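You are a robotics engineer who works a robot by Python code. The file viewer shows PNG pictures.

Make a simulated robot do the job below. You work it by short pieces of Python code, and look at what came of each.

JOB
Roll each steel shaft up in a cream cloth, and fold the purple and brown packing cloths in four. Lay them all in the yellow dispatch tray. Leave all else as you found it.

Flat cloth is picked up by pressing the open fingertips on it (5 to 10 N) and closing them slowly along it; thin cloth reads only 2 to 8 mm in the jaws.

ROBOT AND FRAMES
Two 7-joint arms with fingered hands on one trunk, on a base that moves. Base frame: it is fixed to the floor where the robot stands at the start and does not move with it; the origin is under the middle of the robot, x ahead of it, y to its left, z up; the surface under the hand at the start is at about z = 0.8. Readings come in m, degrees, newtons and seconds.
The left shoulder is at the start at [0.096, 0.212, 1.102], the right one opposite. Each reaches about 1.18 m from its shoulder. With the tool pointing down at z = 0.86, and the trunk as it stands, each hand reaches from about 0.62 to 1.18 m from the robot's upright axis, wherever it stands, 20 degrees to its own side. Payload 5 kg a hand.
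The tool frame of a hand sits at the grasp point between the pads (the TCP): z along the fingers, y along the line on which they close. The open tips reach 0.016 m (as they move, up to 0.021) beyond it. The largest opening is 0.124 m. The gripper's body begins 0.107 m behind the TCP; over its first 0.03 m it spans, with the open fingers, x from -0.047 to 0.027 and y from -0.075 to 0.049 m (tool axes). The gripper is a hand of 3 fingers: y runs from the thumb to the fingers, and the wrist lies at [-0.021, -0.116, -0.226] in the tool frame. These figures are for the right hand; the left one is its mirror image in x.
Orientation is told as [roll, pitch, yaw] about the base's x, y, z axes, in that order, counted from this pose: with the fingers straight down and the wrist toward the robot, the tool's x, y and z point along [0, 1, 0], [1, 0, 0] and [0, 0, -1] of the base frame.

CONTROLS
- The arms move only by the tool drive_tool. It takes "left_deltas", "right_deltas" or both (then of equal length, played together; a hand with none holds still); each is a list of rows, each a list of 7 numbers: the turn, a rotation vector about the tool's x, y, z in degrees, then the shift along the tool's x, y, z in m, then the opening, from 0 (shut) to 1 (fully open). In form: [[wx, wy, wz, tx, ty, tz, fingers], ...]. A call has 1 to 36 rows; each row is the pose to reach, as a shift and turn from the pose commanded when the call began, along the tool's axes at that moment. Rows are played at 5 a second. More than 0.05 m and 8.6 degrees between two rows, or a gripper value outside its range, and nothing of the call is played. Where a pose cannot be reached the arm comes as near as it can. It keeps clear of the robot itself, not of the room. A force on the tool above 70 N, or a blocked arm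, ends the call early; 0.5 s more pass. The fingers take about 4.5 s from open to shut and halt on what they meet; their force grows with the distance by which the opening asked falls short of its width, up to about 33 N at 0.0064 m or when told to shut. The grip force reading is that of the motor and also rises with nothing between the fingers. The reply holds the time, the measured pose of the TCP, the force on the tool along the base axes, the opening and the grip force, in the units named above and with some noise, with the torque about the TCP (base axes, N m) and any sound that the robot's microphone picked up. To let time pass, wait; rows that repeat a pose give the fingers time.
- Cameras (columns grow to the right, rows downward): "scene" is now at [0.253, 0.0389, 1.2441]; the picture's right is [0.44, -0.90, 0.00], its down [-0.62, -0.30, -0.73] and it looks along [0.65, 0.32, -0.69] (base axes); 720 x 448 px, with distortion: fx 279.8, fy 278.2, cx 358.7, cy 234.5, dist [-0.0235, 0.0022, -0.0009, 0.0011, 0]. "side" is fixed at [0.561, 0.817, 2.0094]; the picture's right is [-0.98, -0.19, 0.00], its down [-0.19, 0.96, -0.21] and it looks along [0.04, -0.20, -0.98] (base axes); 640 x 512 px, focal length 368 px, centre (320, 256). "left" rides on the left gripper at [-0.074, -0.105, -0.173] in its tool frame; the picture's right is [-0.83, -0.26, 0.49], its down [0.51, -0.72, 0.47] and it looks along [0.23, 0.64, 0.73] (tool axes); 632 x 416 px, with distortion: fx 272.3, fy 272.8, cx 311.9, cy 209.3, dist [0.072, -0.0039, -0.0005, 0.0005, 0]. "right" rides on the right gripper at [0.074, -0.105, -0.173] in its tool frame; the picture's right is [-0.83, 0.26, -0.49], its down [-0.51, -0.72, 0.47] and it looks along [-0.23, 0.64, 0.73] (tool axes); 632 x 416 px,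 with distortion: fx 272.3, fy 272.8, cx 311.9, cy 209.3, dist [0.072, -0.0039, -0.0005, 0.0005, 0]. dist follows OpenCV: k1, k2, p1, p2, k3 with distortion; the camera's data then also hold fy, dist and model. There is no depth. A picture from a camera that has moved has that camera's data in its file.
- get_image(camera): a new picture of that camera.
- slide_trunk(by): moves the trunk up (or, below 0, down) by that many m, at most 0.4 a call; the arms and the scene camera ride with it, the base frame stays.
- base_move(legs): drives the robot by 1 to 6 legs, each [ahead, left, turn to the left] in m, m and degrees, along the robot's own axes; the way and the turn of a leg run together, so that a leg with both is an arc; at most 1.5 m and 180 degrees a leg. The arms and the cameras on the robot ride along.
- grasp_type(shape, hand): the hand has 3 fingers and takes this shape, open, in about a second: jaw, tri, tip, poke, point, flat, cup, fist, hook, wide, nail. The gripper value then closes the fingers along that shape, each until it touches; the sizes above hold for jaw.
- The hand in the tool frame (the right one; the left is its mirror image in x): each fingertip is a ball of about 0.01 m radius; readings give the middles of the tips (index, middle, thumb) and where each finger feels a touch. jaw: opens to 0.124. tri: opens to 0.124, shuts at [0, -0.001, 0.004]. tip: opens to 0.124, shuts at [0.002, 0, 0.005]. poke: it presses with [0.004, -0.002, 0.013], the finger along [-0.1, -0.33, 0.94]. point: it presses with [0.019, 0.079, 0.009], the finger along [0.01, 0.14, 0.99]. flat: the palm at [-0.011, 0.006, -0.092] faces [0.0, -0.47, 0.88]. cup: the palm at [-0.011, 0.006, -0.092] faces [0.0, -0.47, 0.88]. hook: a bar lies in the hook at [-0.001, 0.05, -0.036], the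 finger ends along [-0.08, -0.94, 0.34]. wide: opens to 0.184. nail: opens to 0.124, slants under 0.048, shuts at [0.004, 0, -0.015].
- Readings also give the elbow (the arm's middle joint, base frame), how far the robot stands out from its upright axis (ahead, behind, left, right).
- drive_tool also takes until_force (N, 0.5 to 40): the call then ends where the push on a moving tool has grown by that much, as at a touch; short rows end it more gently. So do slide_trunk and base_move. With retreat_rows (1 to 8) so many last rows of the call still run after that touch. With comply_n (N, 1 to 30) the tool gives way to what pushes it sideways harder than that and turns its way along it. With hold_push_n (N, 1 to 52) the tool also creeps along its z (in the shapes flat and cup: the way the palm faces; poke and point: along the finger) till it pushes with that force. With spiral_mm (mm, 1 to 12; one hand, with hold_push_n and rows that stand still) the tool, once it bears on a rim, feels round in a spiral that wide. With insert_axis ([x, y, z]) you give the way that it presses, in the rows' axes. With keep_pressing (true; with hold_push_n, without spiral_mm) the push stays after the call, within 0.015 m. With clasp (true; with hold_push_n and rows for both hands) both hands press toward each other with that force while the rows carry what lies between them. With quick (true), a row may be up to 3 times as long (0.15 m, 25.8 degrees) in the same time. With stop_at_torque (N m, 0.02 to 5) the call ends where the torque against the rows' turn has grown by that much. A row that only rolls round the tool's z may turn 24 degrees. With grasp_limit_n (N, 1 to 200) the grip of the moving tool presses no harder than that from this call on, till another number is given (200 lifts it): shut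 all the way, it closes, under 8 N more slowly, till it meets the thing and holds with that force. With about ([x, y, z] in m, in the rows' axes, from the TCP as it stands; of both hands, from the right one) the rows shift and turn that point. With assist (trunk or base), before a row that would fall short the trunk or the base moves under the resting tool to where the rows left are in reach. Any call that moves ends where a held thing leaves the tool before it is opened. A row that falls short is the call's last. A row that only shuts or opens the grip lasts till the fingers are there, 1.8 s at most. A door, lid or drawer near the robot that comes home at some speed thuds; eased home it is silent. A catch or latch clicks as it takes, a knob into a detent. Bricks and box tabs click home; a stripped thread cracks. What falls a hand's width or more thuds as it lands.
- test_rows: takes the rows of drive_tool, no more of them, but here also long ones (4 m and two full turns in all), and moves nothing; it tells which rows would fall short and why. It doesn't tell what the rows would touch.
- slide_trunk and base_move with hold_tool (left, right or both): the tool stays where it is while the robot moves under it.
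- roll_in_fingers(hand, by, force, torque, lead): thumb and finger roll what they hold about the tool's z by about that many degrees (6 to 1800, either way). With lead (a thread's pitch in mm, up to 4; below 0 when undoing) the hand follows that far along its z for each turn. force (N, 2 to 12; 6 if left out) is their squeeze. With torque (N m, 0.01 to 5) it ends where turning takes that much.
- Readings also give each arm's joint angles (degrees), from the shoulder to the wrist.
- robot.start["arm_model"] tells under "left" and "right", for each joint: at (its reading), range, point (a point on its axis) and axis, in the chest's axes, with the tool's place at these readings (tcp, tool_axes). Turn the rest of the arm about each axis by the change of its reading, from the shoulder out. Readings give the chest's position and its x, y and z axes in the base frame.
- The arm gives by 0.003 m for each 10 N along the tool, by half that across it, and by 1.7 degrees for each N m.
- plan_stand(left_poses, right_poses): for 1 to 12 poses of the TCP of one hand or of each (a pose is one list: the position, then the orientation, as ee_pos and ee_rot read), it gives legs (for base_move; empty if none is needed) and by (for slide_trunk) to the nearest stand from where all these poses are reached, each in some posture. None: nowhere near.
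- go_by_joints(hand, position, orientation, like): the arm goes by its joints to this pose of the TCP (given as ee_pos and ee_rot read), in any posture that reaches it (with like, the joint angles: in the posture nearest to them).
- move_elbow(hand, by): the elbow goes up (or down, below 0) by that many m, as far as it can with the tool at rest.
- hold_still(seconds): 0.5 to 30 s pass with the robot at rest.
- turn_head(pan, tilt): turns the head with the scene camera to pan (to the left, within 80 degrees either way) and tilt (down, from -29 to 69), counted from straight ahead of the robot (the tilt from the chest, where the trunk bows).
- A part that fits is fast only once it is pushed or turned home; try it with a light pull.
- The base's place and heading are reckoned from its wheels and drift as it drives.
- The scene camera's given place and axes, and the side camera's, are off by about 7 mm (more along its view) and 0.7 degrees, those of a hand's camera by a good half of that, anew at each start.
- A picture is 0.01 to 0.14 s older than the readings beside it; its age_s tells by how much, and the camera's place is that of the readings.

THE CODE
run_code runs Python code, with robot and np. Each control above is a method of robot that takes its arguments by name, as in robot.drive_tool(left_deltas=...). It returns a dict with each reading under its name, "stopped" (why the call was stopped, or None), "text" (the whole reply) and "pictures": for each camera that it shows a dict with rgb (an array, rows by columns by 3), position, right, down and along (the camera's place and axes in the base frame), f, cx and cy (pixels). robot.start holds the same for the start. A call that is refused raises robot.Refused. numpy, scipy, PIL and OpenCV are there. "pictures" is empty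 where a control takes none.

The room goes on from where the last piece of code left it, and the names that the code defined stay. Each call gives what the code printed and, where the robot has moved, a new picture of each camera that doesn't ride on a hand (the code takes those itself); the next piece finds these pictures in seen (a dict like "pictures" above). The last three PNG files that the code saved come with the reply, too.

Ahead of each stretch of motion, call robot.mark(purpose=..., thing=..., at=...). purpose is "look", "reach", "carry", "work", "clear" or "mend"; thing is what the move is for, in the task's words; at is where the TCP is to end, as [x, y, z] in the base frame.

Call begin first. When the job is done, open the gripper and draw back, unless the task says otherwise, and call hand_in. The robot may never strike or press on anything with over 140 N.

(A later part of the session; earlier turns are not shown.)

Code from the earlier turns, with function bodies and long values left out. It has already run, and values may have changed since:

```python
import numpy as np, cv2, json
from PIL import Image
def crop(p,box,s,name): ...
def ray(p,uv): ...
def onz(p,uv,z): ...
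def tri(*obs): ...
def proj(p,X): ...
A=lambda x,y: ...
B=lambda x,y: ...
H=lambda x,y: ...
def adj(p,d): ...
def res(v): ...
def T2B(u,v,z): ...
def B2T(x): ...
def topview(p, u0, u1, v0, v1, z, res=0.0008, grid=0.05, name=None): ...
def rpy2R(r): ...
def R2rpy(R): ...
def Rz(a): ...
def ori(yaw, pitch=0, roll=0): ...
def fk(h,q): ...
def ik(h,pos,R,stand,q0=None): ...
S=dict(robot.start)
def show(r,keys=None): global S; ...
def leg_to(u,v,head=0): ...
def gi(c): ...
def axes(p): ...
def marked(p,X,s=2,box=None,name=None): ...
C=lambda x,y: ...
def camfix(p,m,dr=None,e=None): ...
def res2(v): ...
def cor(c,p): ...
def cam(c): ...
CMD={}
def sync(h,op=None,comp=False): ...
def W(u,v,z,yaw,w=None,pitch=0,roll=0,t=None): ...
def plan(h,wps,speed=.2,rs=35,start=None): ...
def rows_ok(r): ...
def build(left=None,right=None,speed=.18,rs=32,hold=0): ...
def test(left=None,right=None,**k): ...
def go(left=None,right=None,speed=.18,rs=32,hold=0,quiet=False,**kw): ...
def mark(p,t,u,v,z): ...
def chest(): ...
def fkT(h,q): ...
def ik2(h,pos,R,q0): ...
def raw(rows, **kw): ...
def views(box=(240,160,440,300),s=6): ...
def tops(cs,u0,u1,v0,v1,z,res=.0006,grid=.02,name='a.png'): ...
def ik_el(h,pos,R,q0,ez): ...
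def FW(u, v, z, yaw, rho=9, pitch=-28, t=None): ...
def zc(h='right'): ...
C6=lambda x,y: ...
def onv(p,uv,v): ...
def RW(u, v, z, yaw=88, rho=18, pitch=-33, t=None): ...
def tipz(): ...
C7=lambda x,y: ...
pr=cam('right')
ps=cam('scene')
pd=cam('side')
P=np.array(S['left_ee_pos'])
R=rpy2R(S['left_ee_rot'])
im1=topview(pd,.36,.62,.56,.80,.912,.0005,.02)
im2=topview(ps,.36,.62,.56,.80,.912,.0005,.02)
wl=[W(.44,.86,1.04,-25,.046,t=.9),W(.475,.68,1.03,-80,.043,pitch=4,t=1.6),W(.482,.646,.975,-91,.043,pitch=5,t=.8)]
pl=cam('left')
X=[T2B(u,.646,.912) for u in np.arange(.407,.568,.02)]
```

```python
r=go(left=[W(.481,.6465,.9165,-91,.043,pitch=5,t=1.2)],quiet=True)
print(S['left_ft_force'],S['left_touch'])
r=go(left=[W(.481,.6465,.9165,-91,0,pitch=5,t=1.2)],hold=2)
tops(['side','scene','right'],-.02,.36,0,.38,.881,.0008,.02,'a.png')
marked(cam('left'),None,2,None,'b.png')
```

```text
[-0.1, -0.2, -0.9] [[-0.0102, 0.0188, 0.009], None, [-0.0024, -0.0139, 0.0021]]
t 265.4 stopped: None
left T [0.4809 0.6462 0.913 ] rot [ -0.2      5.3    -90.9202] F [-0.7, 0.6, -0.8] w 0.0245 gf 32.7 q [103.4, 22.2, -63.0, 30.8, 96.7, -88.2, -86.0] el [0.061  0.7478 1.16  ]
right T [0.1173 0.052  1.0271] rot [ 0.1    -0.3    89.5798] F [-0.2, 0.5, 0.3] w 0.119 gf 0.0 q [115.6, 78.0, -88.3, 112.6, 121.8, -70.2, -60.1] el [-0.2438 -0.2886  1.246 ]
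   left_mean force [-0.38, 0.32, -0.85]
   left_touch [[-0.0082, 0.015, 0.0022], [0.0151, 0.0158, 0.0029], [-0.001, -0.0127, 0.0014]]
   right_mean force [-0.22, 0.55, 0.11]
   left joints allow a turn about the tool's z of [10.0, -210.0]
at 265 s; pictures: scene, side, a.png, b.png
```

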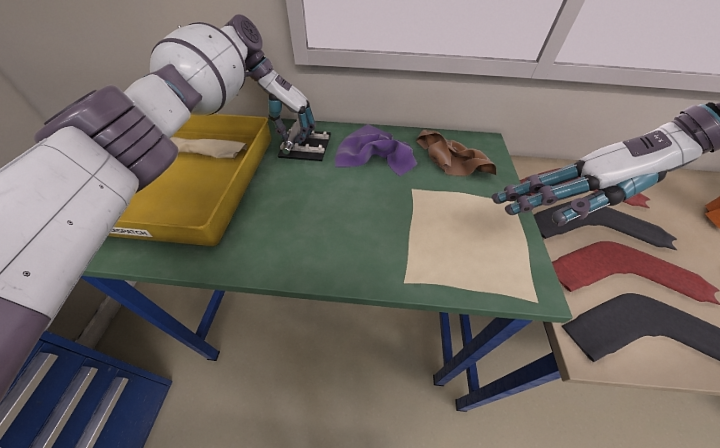

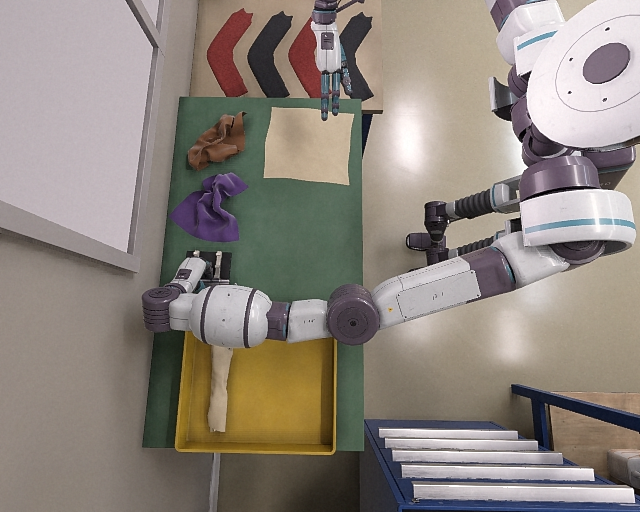

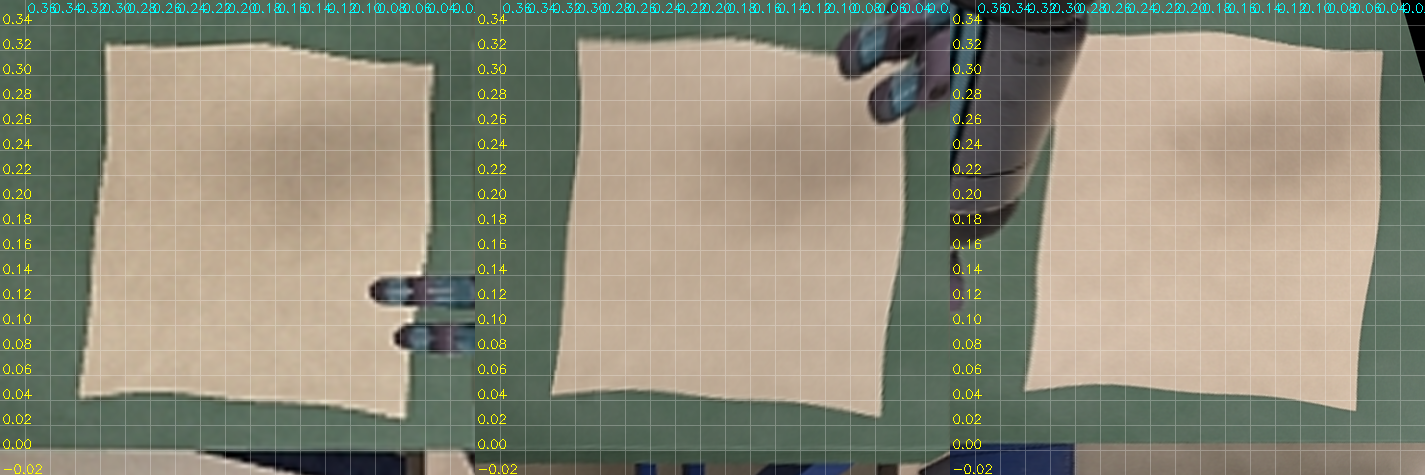

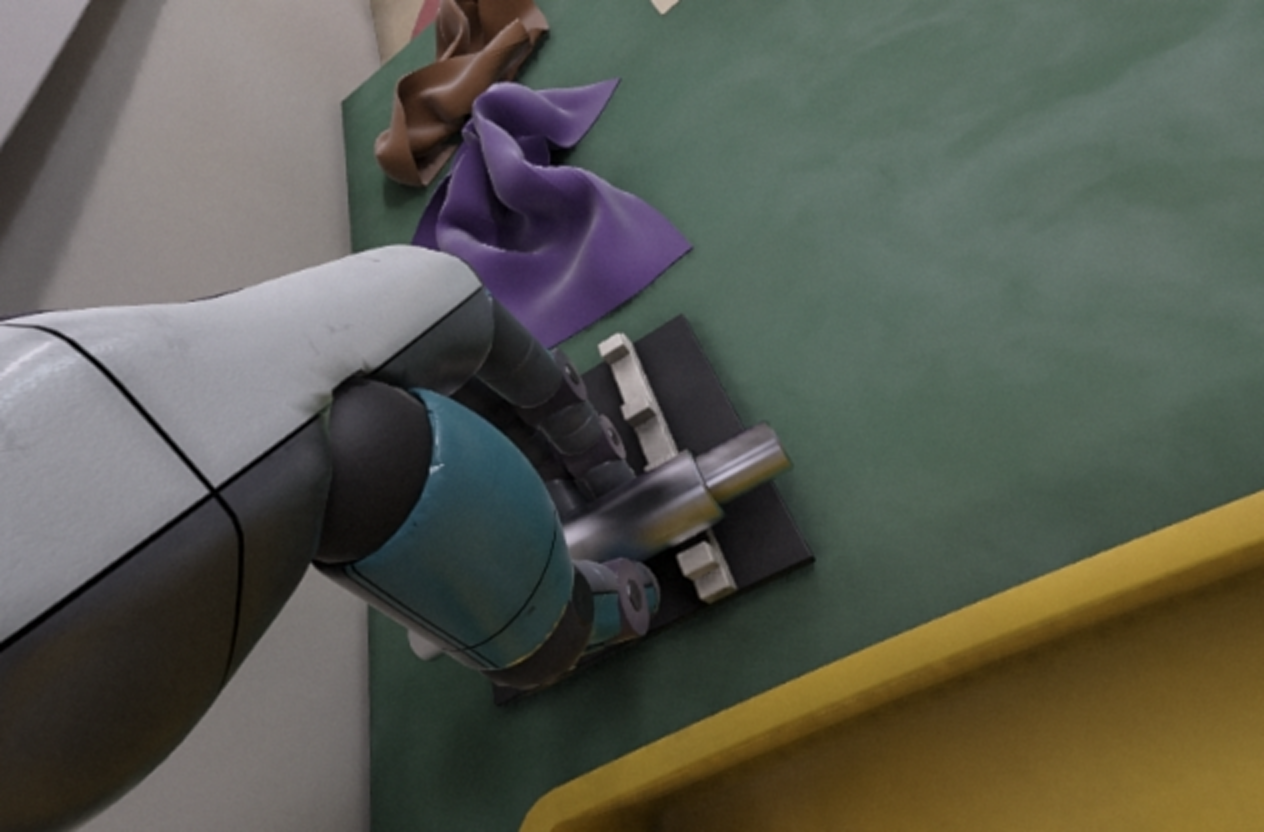

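```python
mark('carry','second steel shaft',0.174,0.168,0.899)
r=robot.grasp_type(shape='jaw',hand='right');S.update({k:v for k,v in r.items() if k!='pictures'});CMD['right'][2]=1.
wl=[W(.479,.644,.975,-91,0,pitch=5,t=1.0),W(.36,.47,1.01,-92,0,pitch=2,t=1.4),W(.19,.19,.975,-94,0,t=2.2),W(.174,.168,.908,-94,0,t=1.1)]
wr=[W(.10,.045,.95,86,.06,t=5.7)]
test(wl,wr)
r=go(left=wl,right=wr)
r=go(left=[W(.174,.168,.896,-94,0,t=.8)],until_force=3.5)
views(box=(300,120,620,340),s=4)
```

```text
29 rows: every row is in reach
left fingertips at the last pose, as now bent (base frame): [[0.709, 0.178, 0.899], [0.732, 0.18, 0.899], [0.711, 0.22, 0.901]]
right fingertips at the last pose, as now bent (base frame): [[0.643, 0.137, 0.943], [0.668, 0.145, 0.942], [0.653, 0.004, 0.942]]
t 272.8 stopped: None
left T [0.1749 0.1666 0.9036] rot [  0.1     -0.1    -94.1202] F [0.2, -0.1, -7.0] w 0.0232 gf 32.6 q [91.8, 15.2, -73.2, 94.7, 80.1, -66.2, -22.5] el [0.0468 0.6895 1.0601]
right T [0.0977 0.0474 0.9469] rot [ 0.2    -0.3    85.4798] F [-0.1, 0.5, -0.2] w 0.0605 gf 0.0 q [109.5, 80.8, -91.8, 115.5, 117.4, -60.9, -60.6] el [-0.2673 -0.2946  1.2322]
   left_touch [[-0.0083, 0.0159, 0.0015], [0.0162, 0.0155, 0.002], [-0.0011, -0.0124, 0.0019]]
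   left joints allow a turn about the tool's z of [160.0, -150.0]
   right joints allow a turn about the tool's z of [190.0, -140.0]
t 274.0 stopped: stopped in row 4 (left hand): the force on the tool changed by as much as was asked; the commanded pose now lies on the row's line, as far along as the tool got
left T [0.1748 0.1669 0.8983] rot [  0.1     -0.2    -94.2202] F [-0.5, 0.0, -5.0] w 0.0211 gf 32.7 q [91.4, 15.2, -73.3, 94.5, 79.9, -66.0, -22.8] el [0.0456 0.6898 1.0559]
right T [0.0976 0.0475 0.9469] rot [ 0.2    -0.3    85.4798] F [-0.1, 0.6, -0.1] w 0.0605 gf 0.0 q [109.5, 80.8, -91.8, 115.5, 117.4, -60.9, -60.6] el [-0.2673 -0.2946  1.2322]
   left_touch [[-0.0077, 0.0149, 0.0029], [0.0145, 0.0141, 0.0029], [-0.0008, -0.0132, 0.0027]]
   left joints allow a turn about the tool's z of [150.0, -140.0]
   stopped in row 4 (left hand) the force on the tool changed by as much as was asked; the commanded pose now lies on the row's line, as far along as the tool got
at 274 s; pictures: scene, side, a.png, b.png, c.png
```

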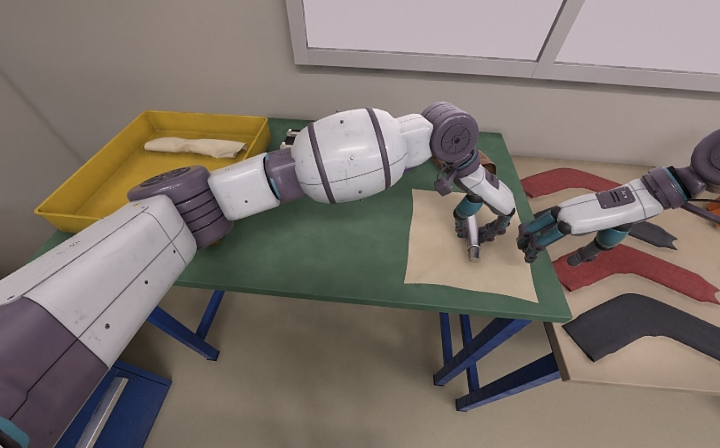

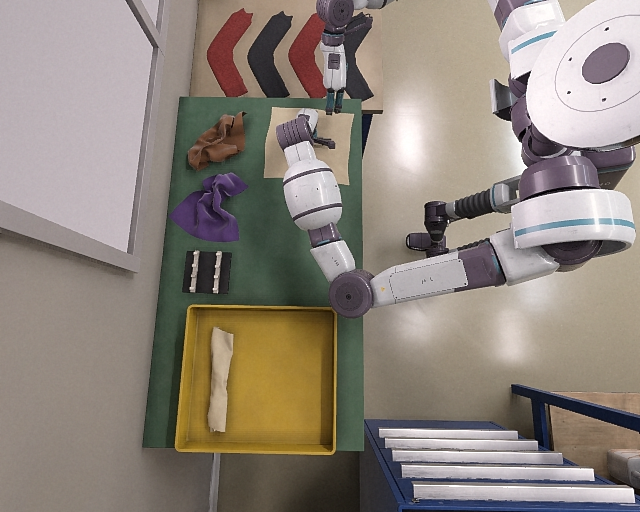

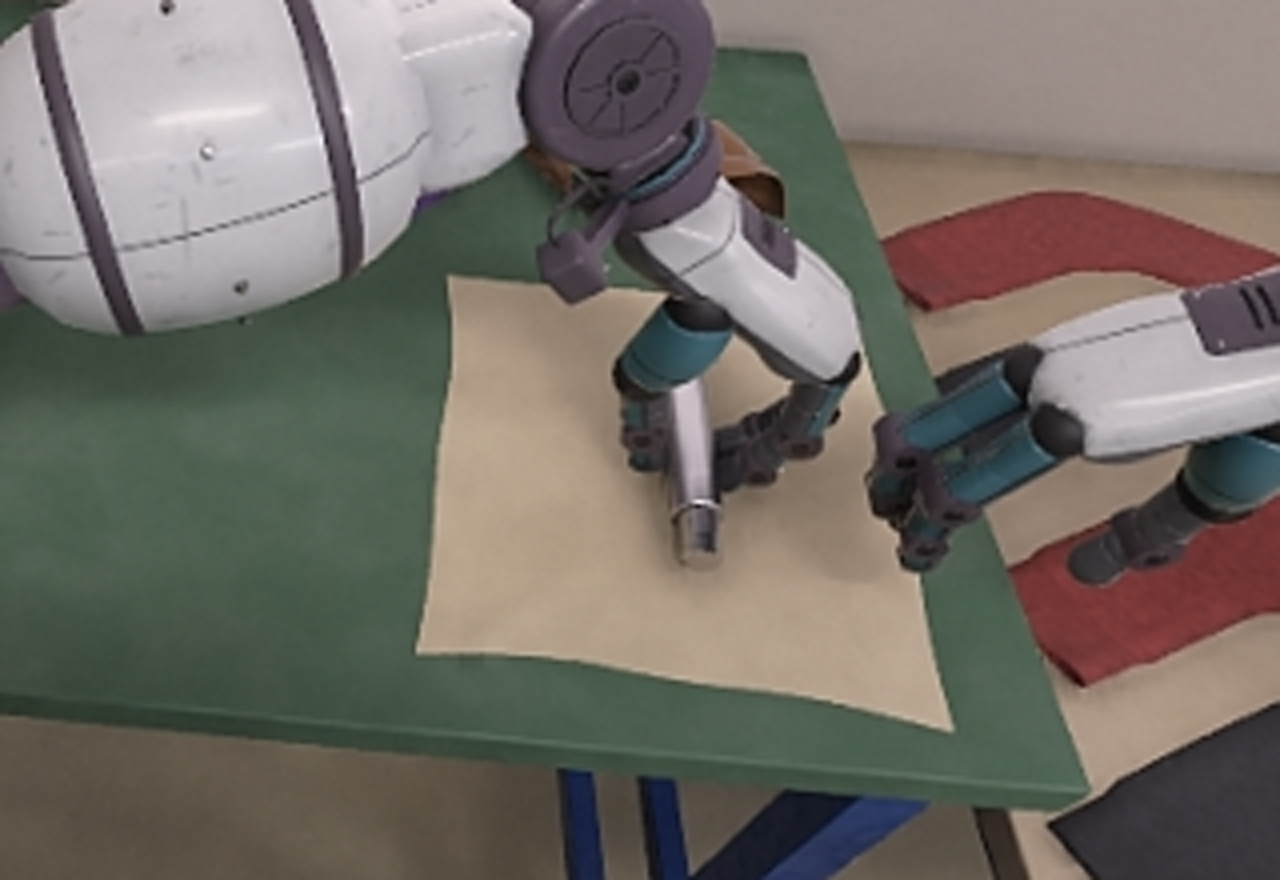

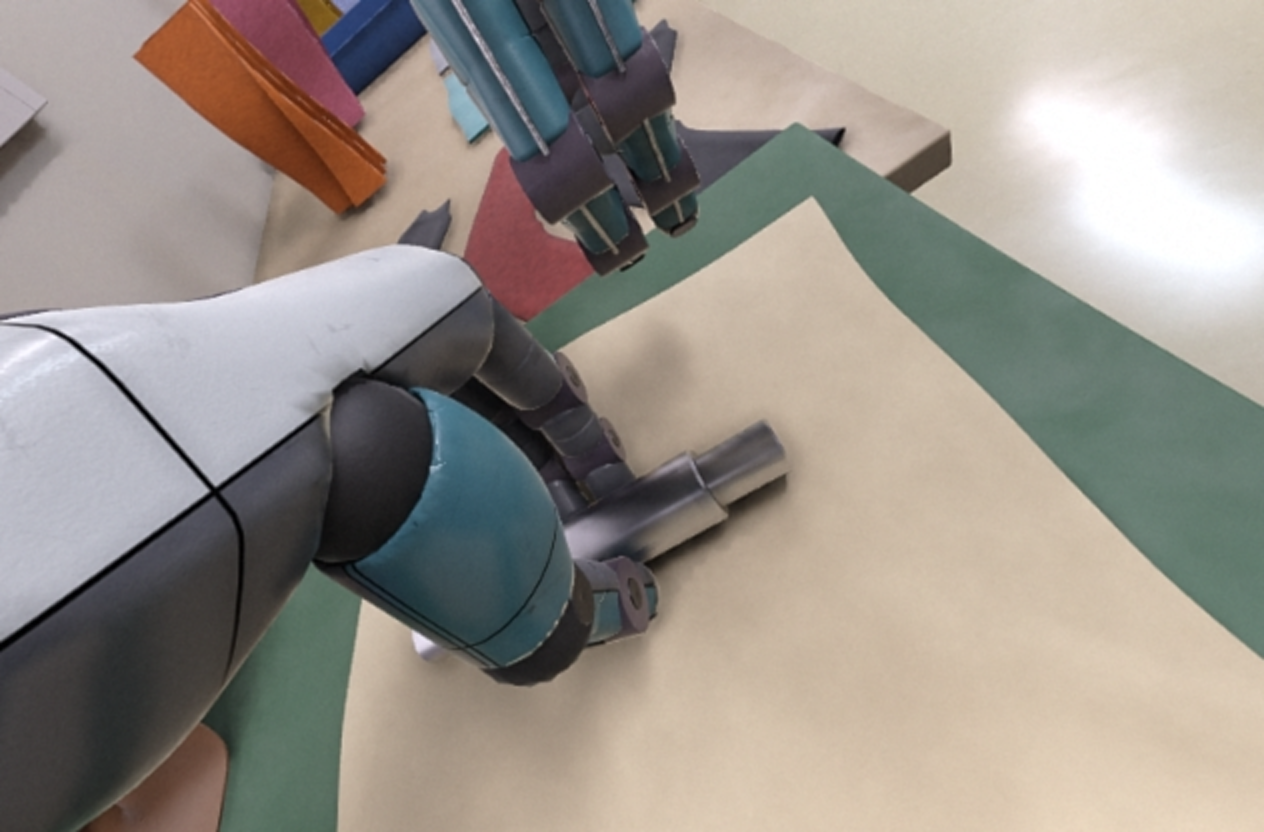

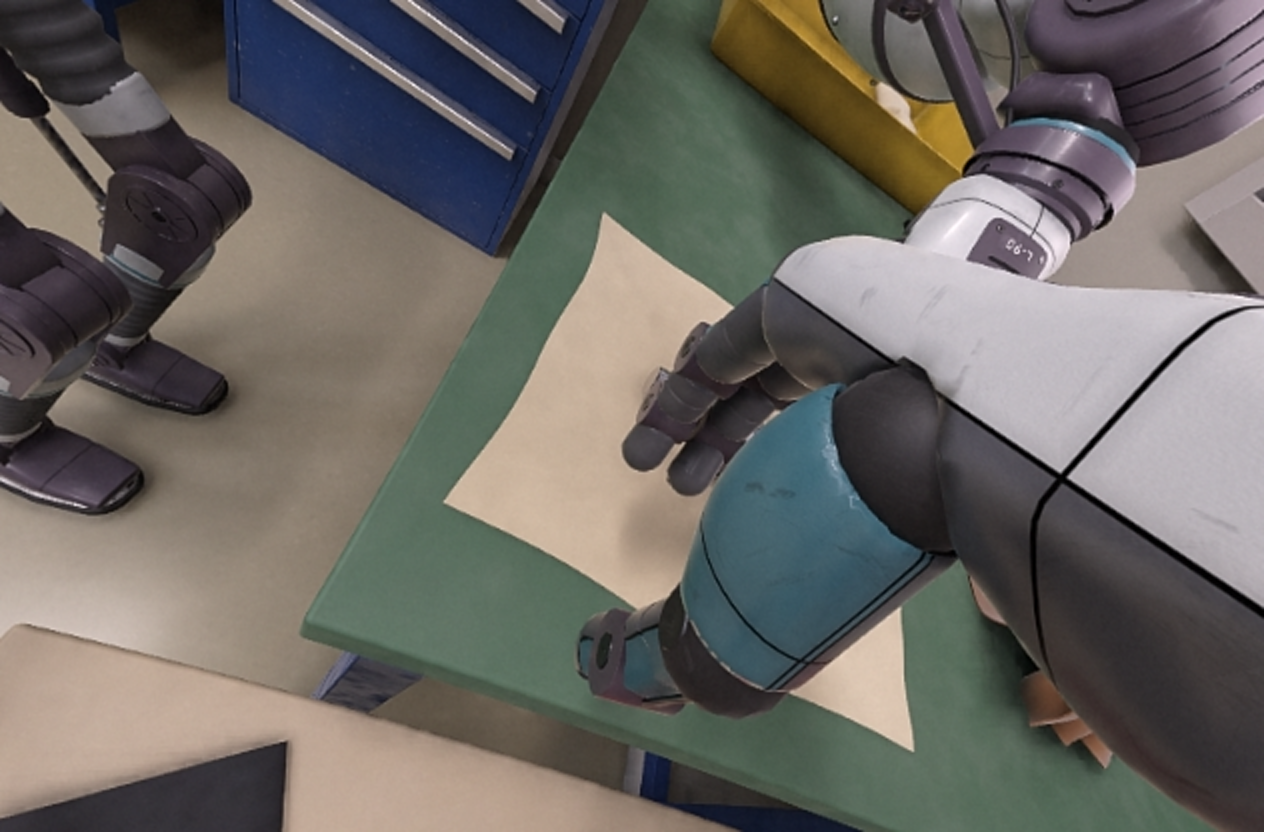

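```python
mark('clear','second steel shaft',0.175,0.167,0.935)
r=go(left=[W(.1748,.167,.8995,-94,.030,t=.6),W(.1748,.167,.9005,-94,.046,t=.6),W(.178,.165,.936,-94,.056,t=.6)],quiet=True)
mark('reach','edge of the cream cloth',0.245,0.085,0.897)
r=go(left=[W(.238,.092,.936,-92,.058,t=.9),W(.245,.085,.908,-91,.058,t=.6)],right=[W(.104,.085,.935,85,.058,t=.9),W(.108,.099,.907,84,.058,t=.6)])
def tipsT(h):
    P=np.array(S[h+'_ee_pos']);R=rpy2R(S[h+'_ee_rot']);return np.array([B2T(P+R@np.array(t)) for t in S[h+'_fingertips']])
print(tipsT('left'),tipsT('right'))
tops(['left','right','scene'],.0,.34,0,.24,.881,.0006,.02,'a.png')
marked(cam('scene'),None,5,(400,150,620,320),'b.png')
```

```text
t 280.1 stopped: None
left T [0.2448 0.0853 0.9053] rot [ -0.1      0.1    -91.1202] F [0.0, 0.1, -0.5] w 0.0569 gf 0.1 q [94.4, 3.2, -72.5, 75.5, 80.4, -65.6, -26.9] el [0.0642 0.5887 1.0781]
right T [0.1056 0.1015 0.9043] rot [ 0.4    -0.4    83.5798] F [-0.2, 0.3, 0.2] w 0.0583 gf 0.2 q [105.6, 75.7, -92.9, 116.7, 111.6, -53.6, -53.7] el [-0.2284 -0.2831  1.2172]
   left joints allow a turn about the tool's z of [80.0, -70.0]
   right joints allow a turn about the tool's z of [180.0, -100.0]
[[0.2351 0.0478 0.9004]
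 [0.2598 0.0467 0.9003]
 [0.2464 0.1257 0.9011]] [[0.1016 0.1397 0.8993]
 [0.1246 0.1388 0.8994]
 [0.1006 0.0616 0.8995]]
at 280 s; pictures: scene, side, a.png, b.png
```

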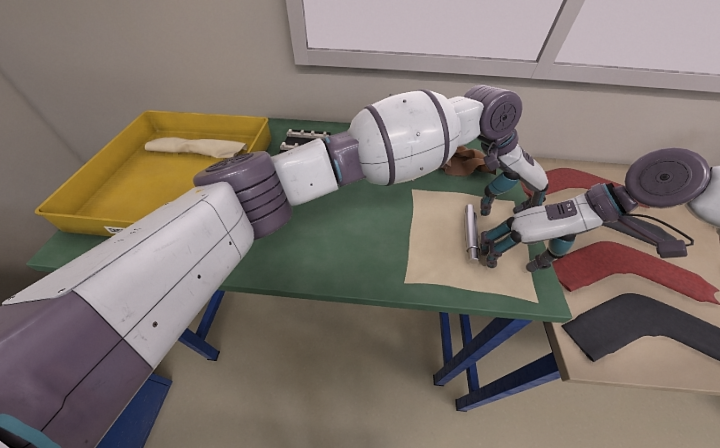

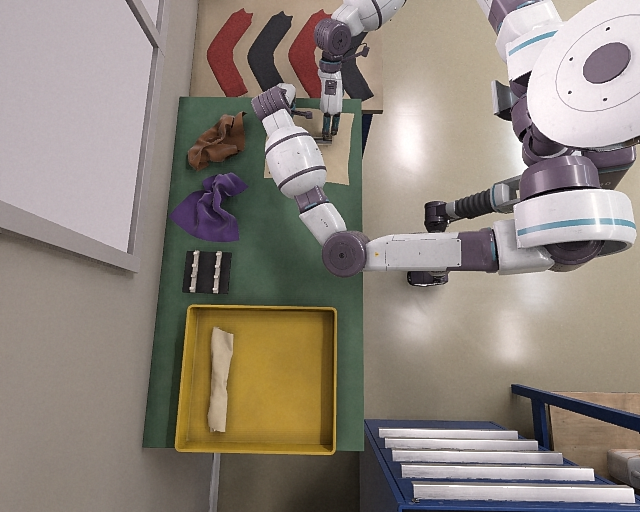

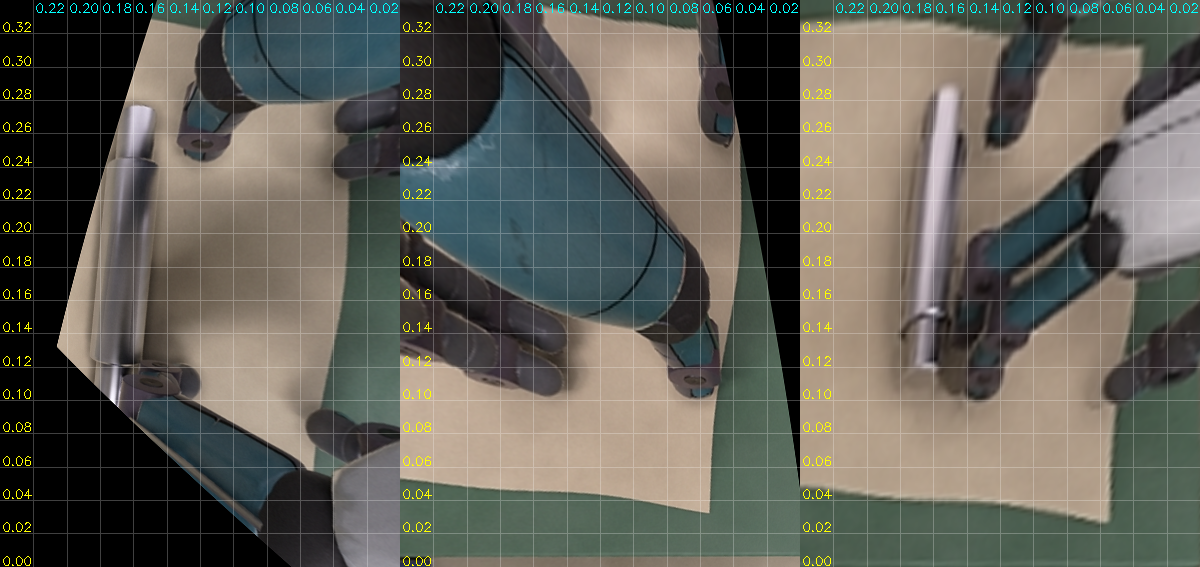

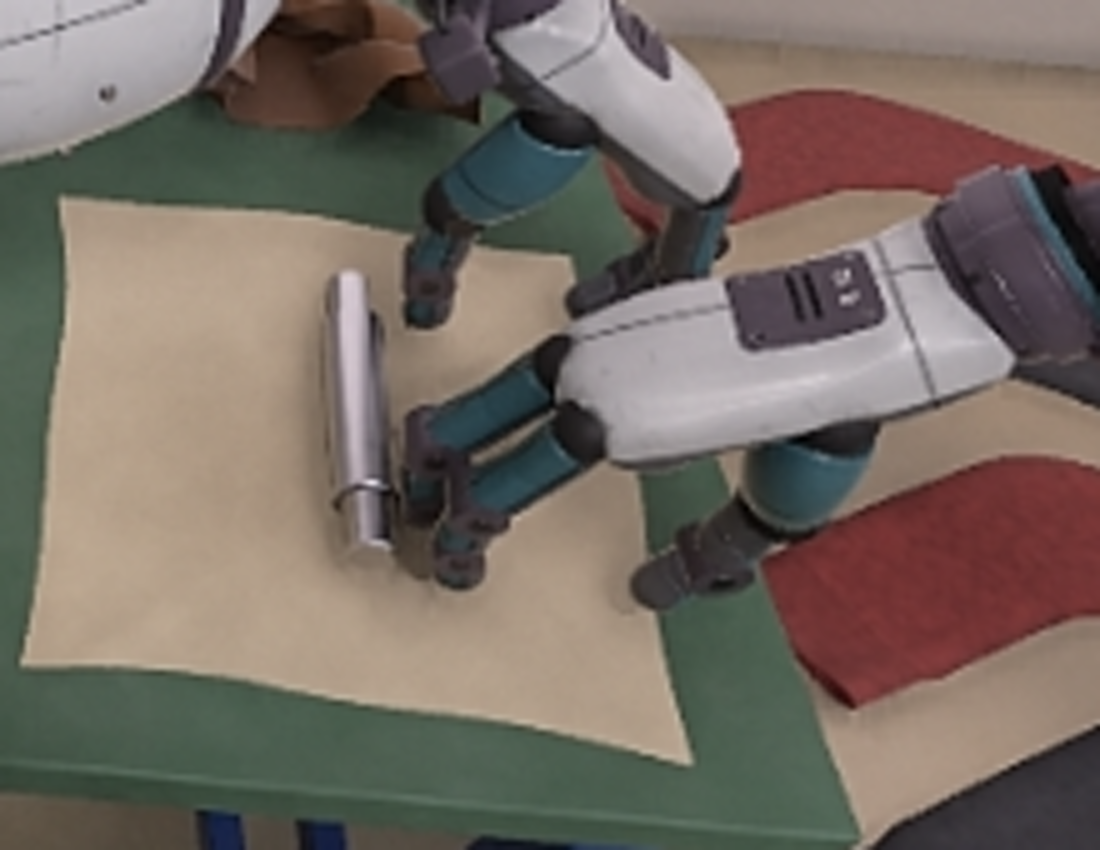

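```python
def pinch_rows(w0,dirv,du=0,dv=0,n0=9,step=.004,keep=.45):
    rows=[(du*min(1,(i+1)/2),dv*min(1,(i+1)/2),0,w0) for i in range(n0)]
    w=w0
    while w>1e-6:
        w=w-step if w>.013 else max(0,w-.006)
        s=(w0-w)*keep
        rows.append((du+dirv[0]*s,dv+dirv[1]*s,0,max(w,0)))
    return rows+[rows[-1]]*3
mark('work','edge of the cream cloth',0.245,0.107,0.897)
r=raw({'left':pinch_rows(.058,(0,1),0,-.004),'right':pinch_rows(.058,(.1,1),-.003,-.002)},hold_push_n=8)
print(tipsT('left'),tipsT('right'))
views(box=(400,150,620,320),s=5)
```

```text
t 285.8 stopped: None
left T [0.2439 0.1069 0.8983] rot [  0.      -0.4    -91.1202] F [2.7, -0.9, 9.7] w 0.0047 gf 32.7 q [93.1, 5.6, -71.9, 77.7, 80.2, -65.5, -27.6] el [0.0599 0.61   1.068 ]
right T [0.1048 0.1267 0.8946] rot [ 0.3    -0.5    83.6798] F [-1.2, 0.1, 7.0] w 0.0092 gf 32.5 q [104.0, 73.5, -92.5, 117.6, 109.1, -51.7, -50.8] el [-0.2133 -0.277   1.209 ]
   left_mean force [1.35, -1.59, 9.3]
   left_touch [[-0.0061, 0.0152, 0.0162], None, None]
   right_mean force [-0.98, -0.75, 7.87]
   right_touch [[0.0123, 0.0132, 0.0152], None, None]
   left joints allow a turn about the tool's z of [90.0, -70.0]
   right joints allow a turn about the tool's z of [180.0, -90.0]
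[[0.2313 0.0938 0.8933]
 [0.2587 0.1011 0.8964]
 [0.2415 0.11   0.8984]] [[0.0979 0.1409 0.8914]
 [0.1207 0.1336 0.8936]
 [0.1047 0.1251 0.8956]]
at 287 s; pictures: scene, side, a.png, b.png, c.png
```

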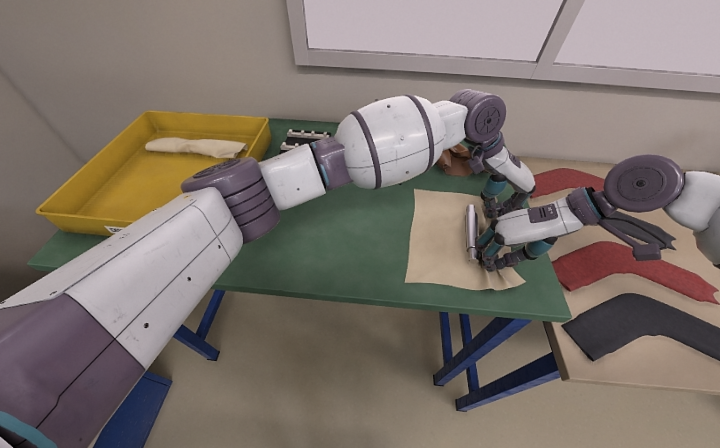

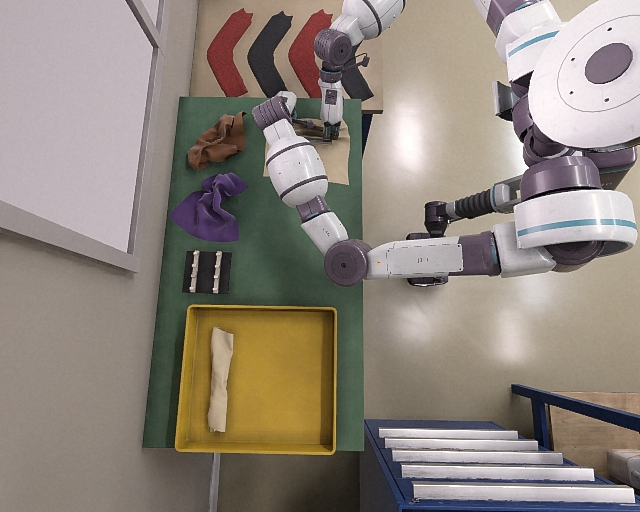

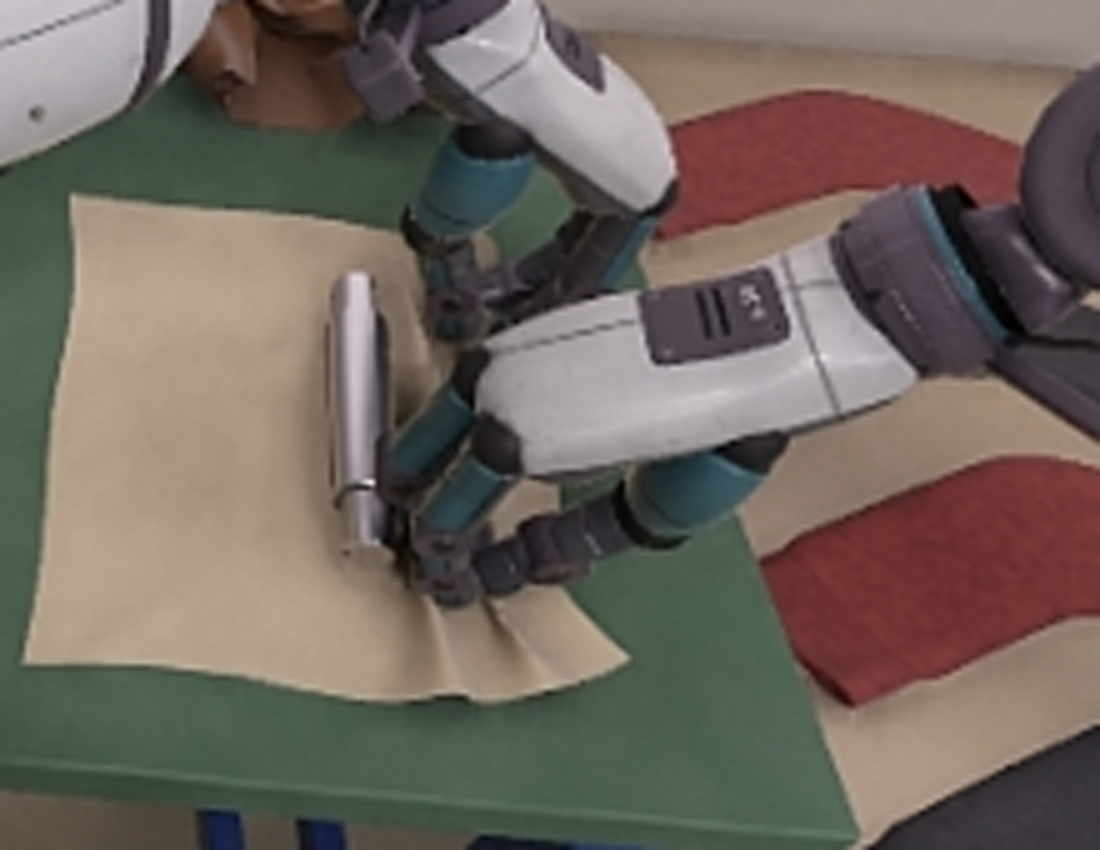

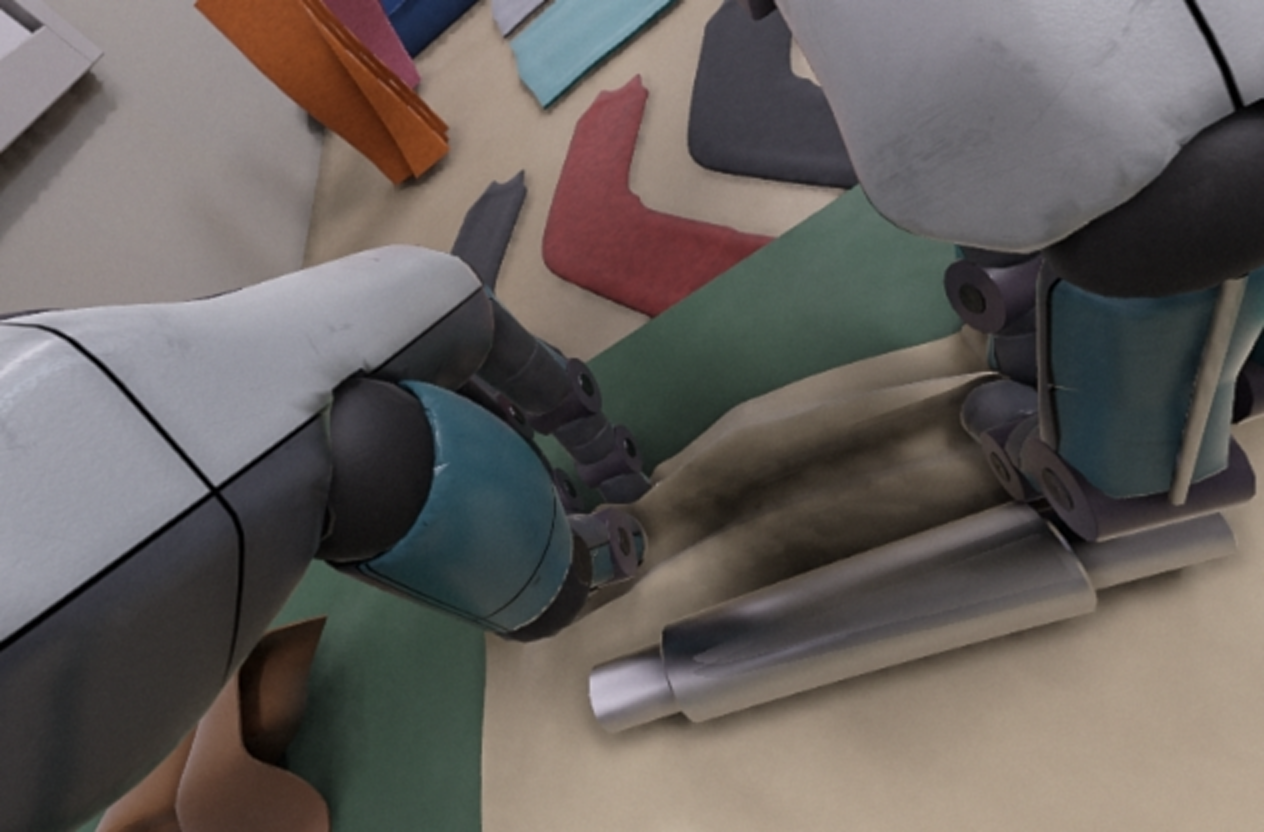

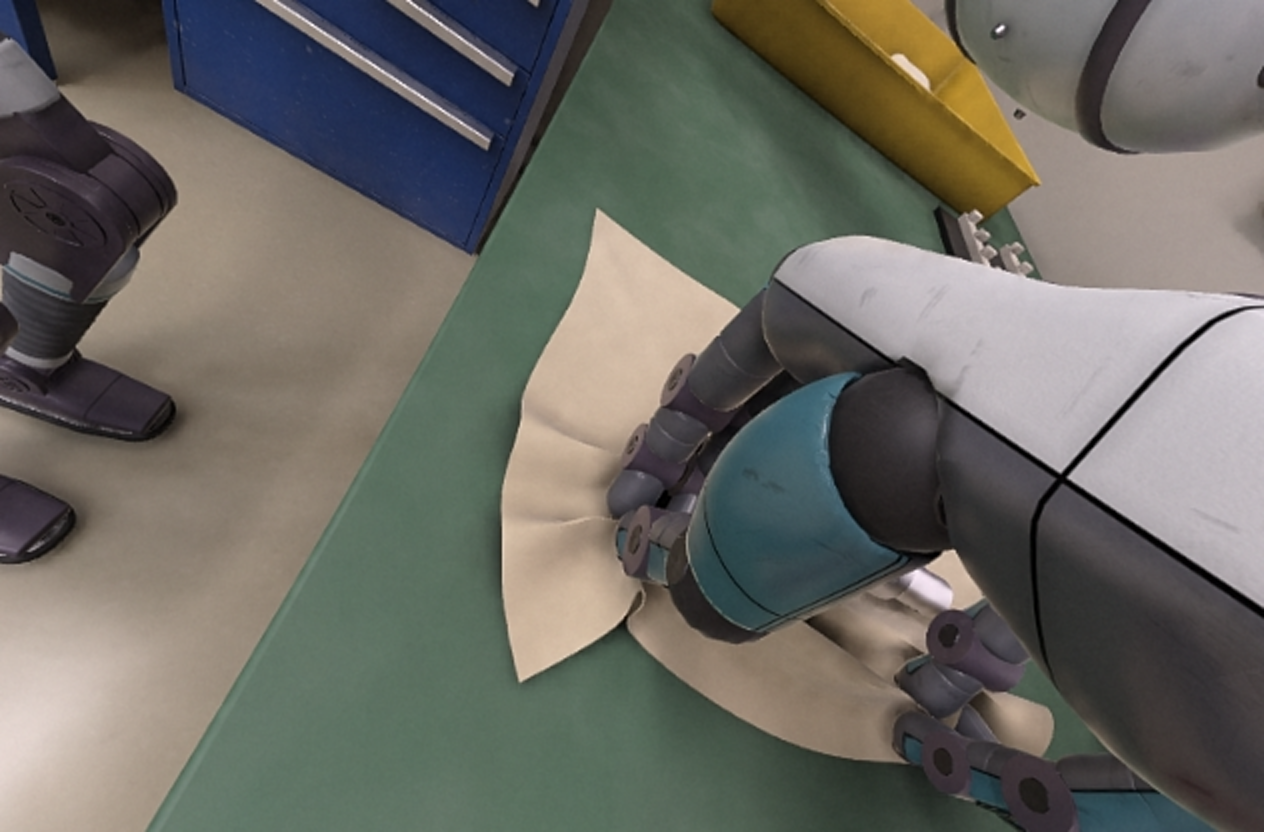

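```python
mark('work','cream cloth over the steel shaft',0.245,0.230,0.93)
wl=[W(.245,.112,.918,-91,0,t=.8),W(.247,.145,.937,-91,0,t=1.0),W(.25,.205,.938,-91,0,t=1.4),W(.251,.230,.930,-91,0,t=.8)]
wr=[W(.105,.128,.917,84,0,t=.8),W(.106,.150,.936,84,0,t=1.0),W(.109,.203,.937,85,0,t=1.4),W(.11,.225,.929,85,0,t=.8)]
r=go(left=wl,right=wr)
print(tipsT('left'),tipsT('right'))
views(box=(370,150,590,320),s=5)
```

```text
t 291.6 stopped: None
left T [0.2517 0.231  0.9279] rot [  0.       0.2    -91.1202] F [0.3, -0.4, -1.0] w 0.0016 gf 33.0 q [92.9, 18.3, -67.9, 88.2, 84.4, -70.1, -29.8] el [0.0461 0.7161 1.0718]
right T [0.1113 0.224  0.9288] rot [-0.1    -0.2    84.5798] F [-0.4, 0.6, 0.2] w 0.0086 gf 33.5 q [107.1, 64.7, -91.1, 121.2, 101.9, -51.6, -35.3] el [-0.1444 -0.2445  1.206 ]
   left joints allow a turn about the tool's z of [140.0, -80.0]
   right joints allow a turn about the tool's z of [170.0, -120.0]
[[0.2385 0.2166 0.923 ]
 [0.2667 0.2268 0.9267]
 [0.2476 0.2333 0.9274]] [[0.1043 0.237  0.9246]
 [0.1271 0.2311 0.9279]
 [0.1111 0.223  0.9298]]
at 292 s; pictures: scene, side, a.png, b.png, c.png
```

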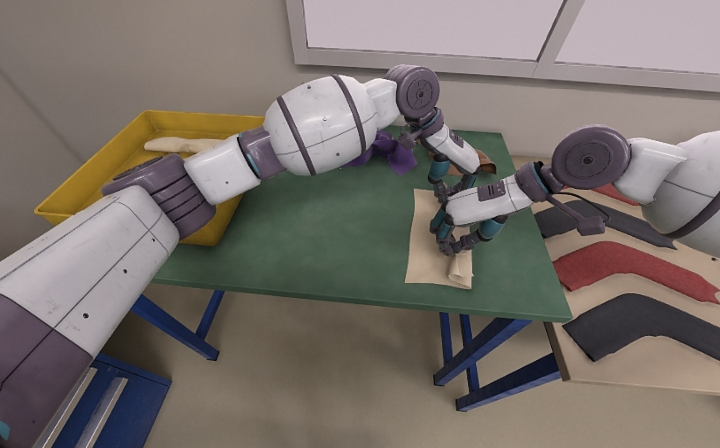

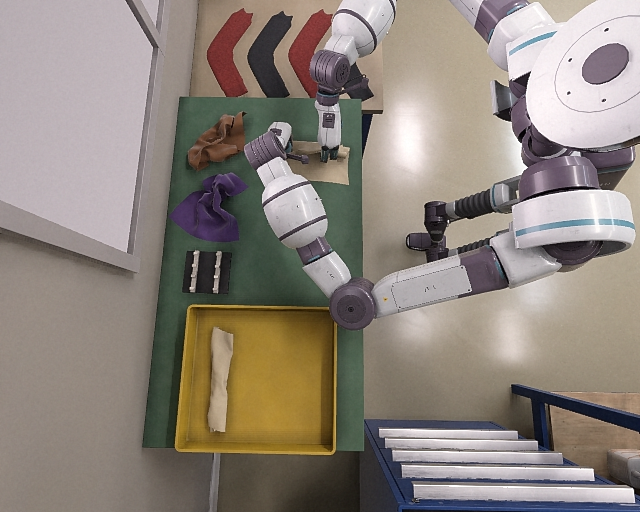

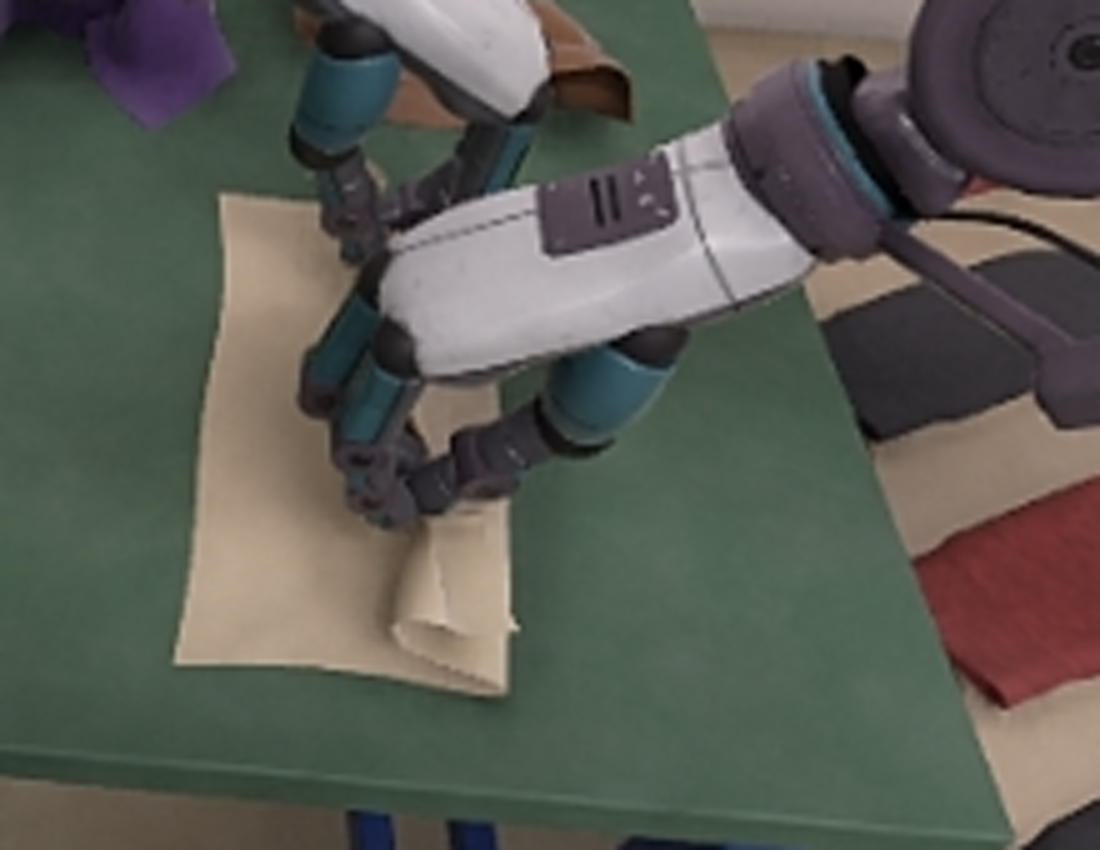

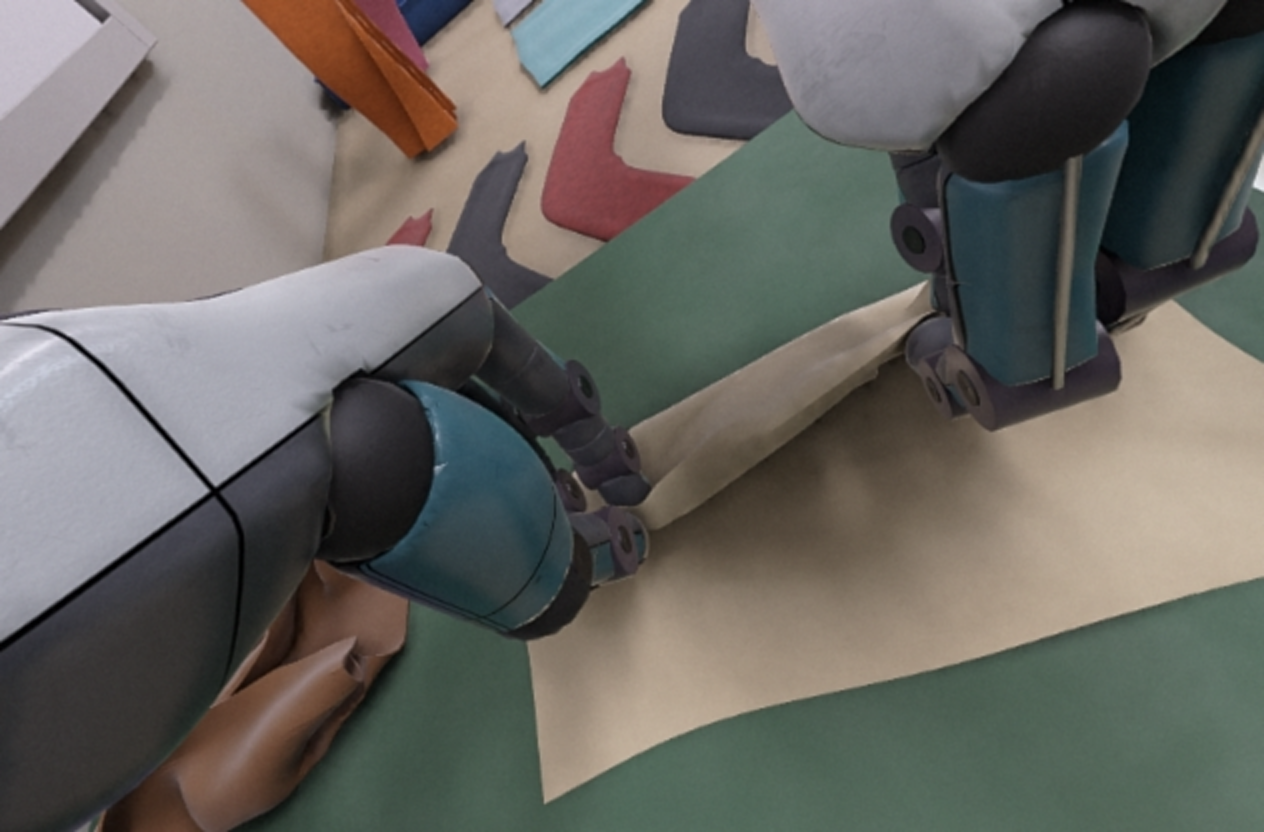

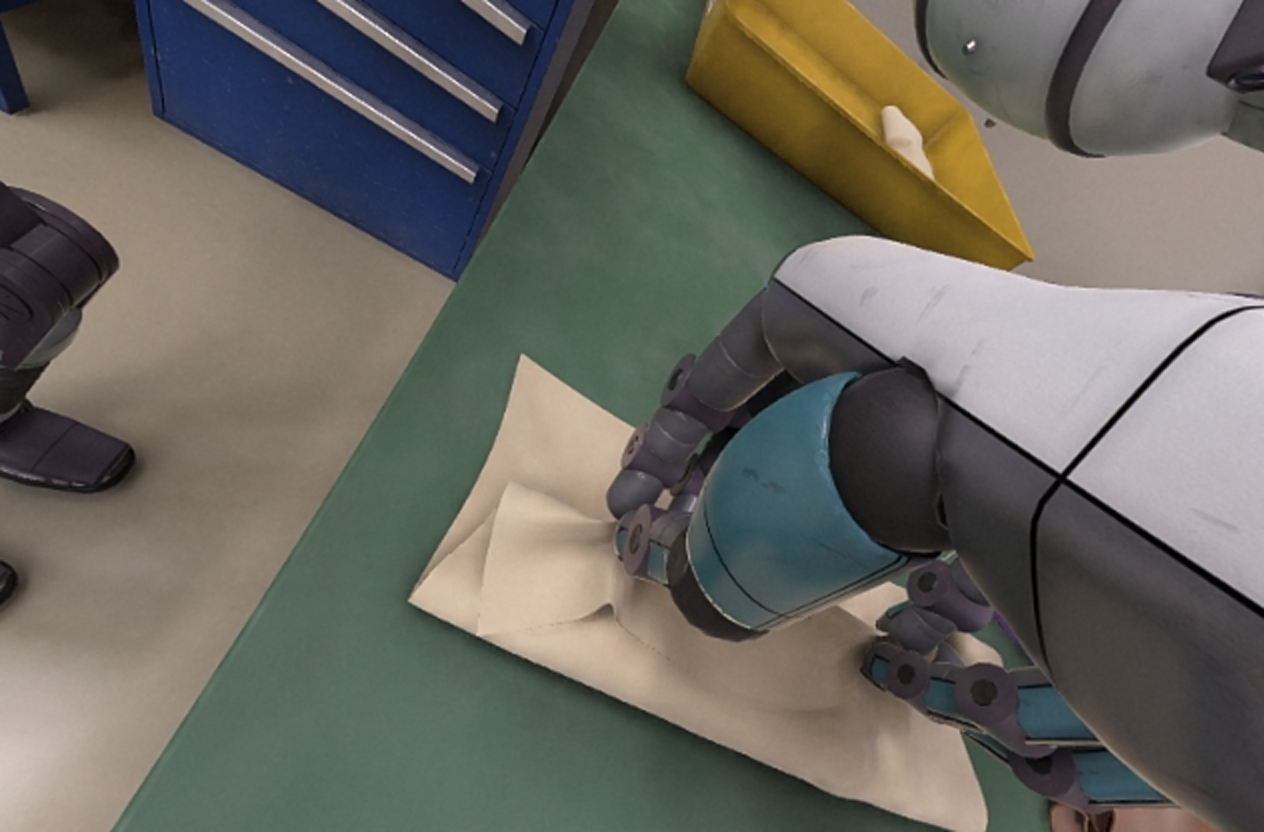

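```python
wl=[W(.252,.243,.924,-91,.020,t=.9),W(.253,.275,.911,-91,.036,t=.9),W(.256,.325,.906,-91,.042,t=1.0),W(.257,.36,.935,-91,.046,t=.7),W(.25,.46,1.0,-91,.05,t=1.0)]
wr=[W(.111,.236,.923,85,.022,t=.9),W(.113,.268,.910,85,.036,t=.9),W(.116,.320,.905,85,.042,t=1.0),W(.118,.335,.935,85,.05,t=.7),W(.13,.25,.99,86,.07,t=1.0)]
test(wl,wr)
r=go(left=wl,right=wr)
views(box=(340,150,560,320),s=5)
```

```text
23 rows: every row is in reach
left fingertips at the last pose, as now bent (base frame): [[0.728, 0.486, 0.993], [0.753, 0.5, 0.998], [0.734, 0.503, 0.999]]
right fingertips at the last pose, as now bent (base frame): [[0.649, 0.284, 0.986], [0.672, 0.282, 0.989], [0.658, 0.271, 0.991]]
t 297.4 stopped: None
left T [0.2502 0.4606 0.9985] rot [ -0.1      0.3    -91.1202] F [0.2, -0.1, -0.8] w 0.049 gf 0.0 q [93.3, 40.2, -60.2, 97.8, 97.6, -77.7, -39.9] el [-0.025   0.8811  1.1129]
right T [0.131  0.2485 0.9902] rot [ 0.     -0.4    85.6798] F [0.1, 0.5, -0.1] w 0.0682 gf 0.0 q [112.1, 61.1, -89.1, 119.3, 106.2, -55.8, -33.2] el [-0.1171 -0.2288  1.2289]
   left joints allow a turn about the tool's z of [140.0, -190.0]
   right joints allow a turn about the tool's z of [170.0, -160.0]
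at 297 s; pictures: scene, side, a.png, b.png, c.png
```

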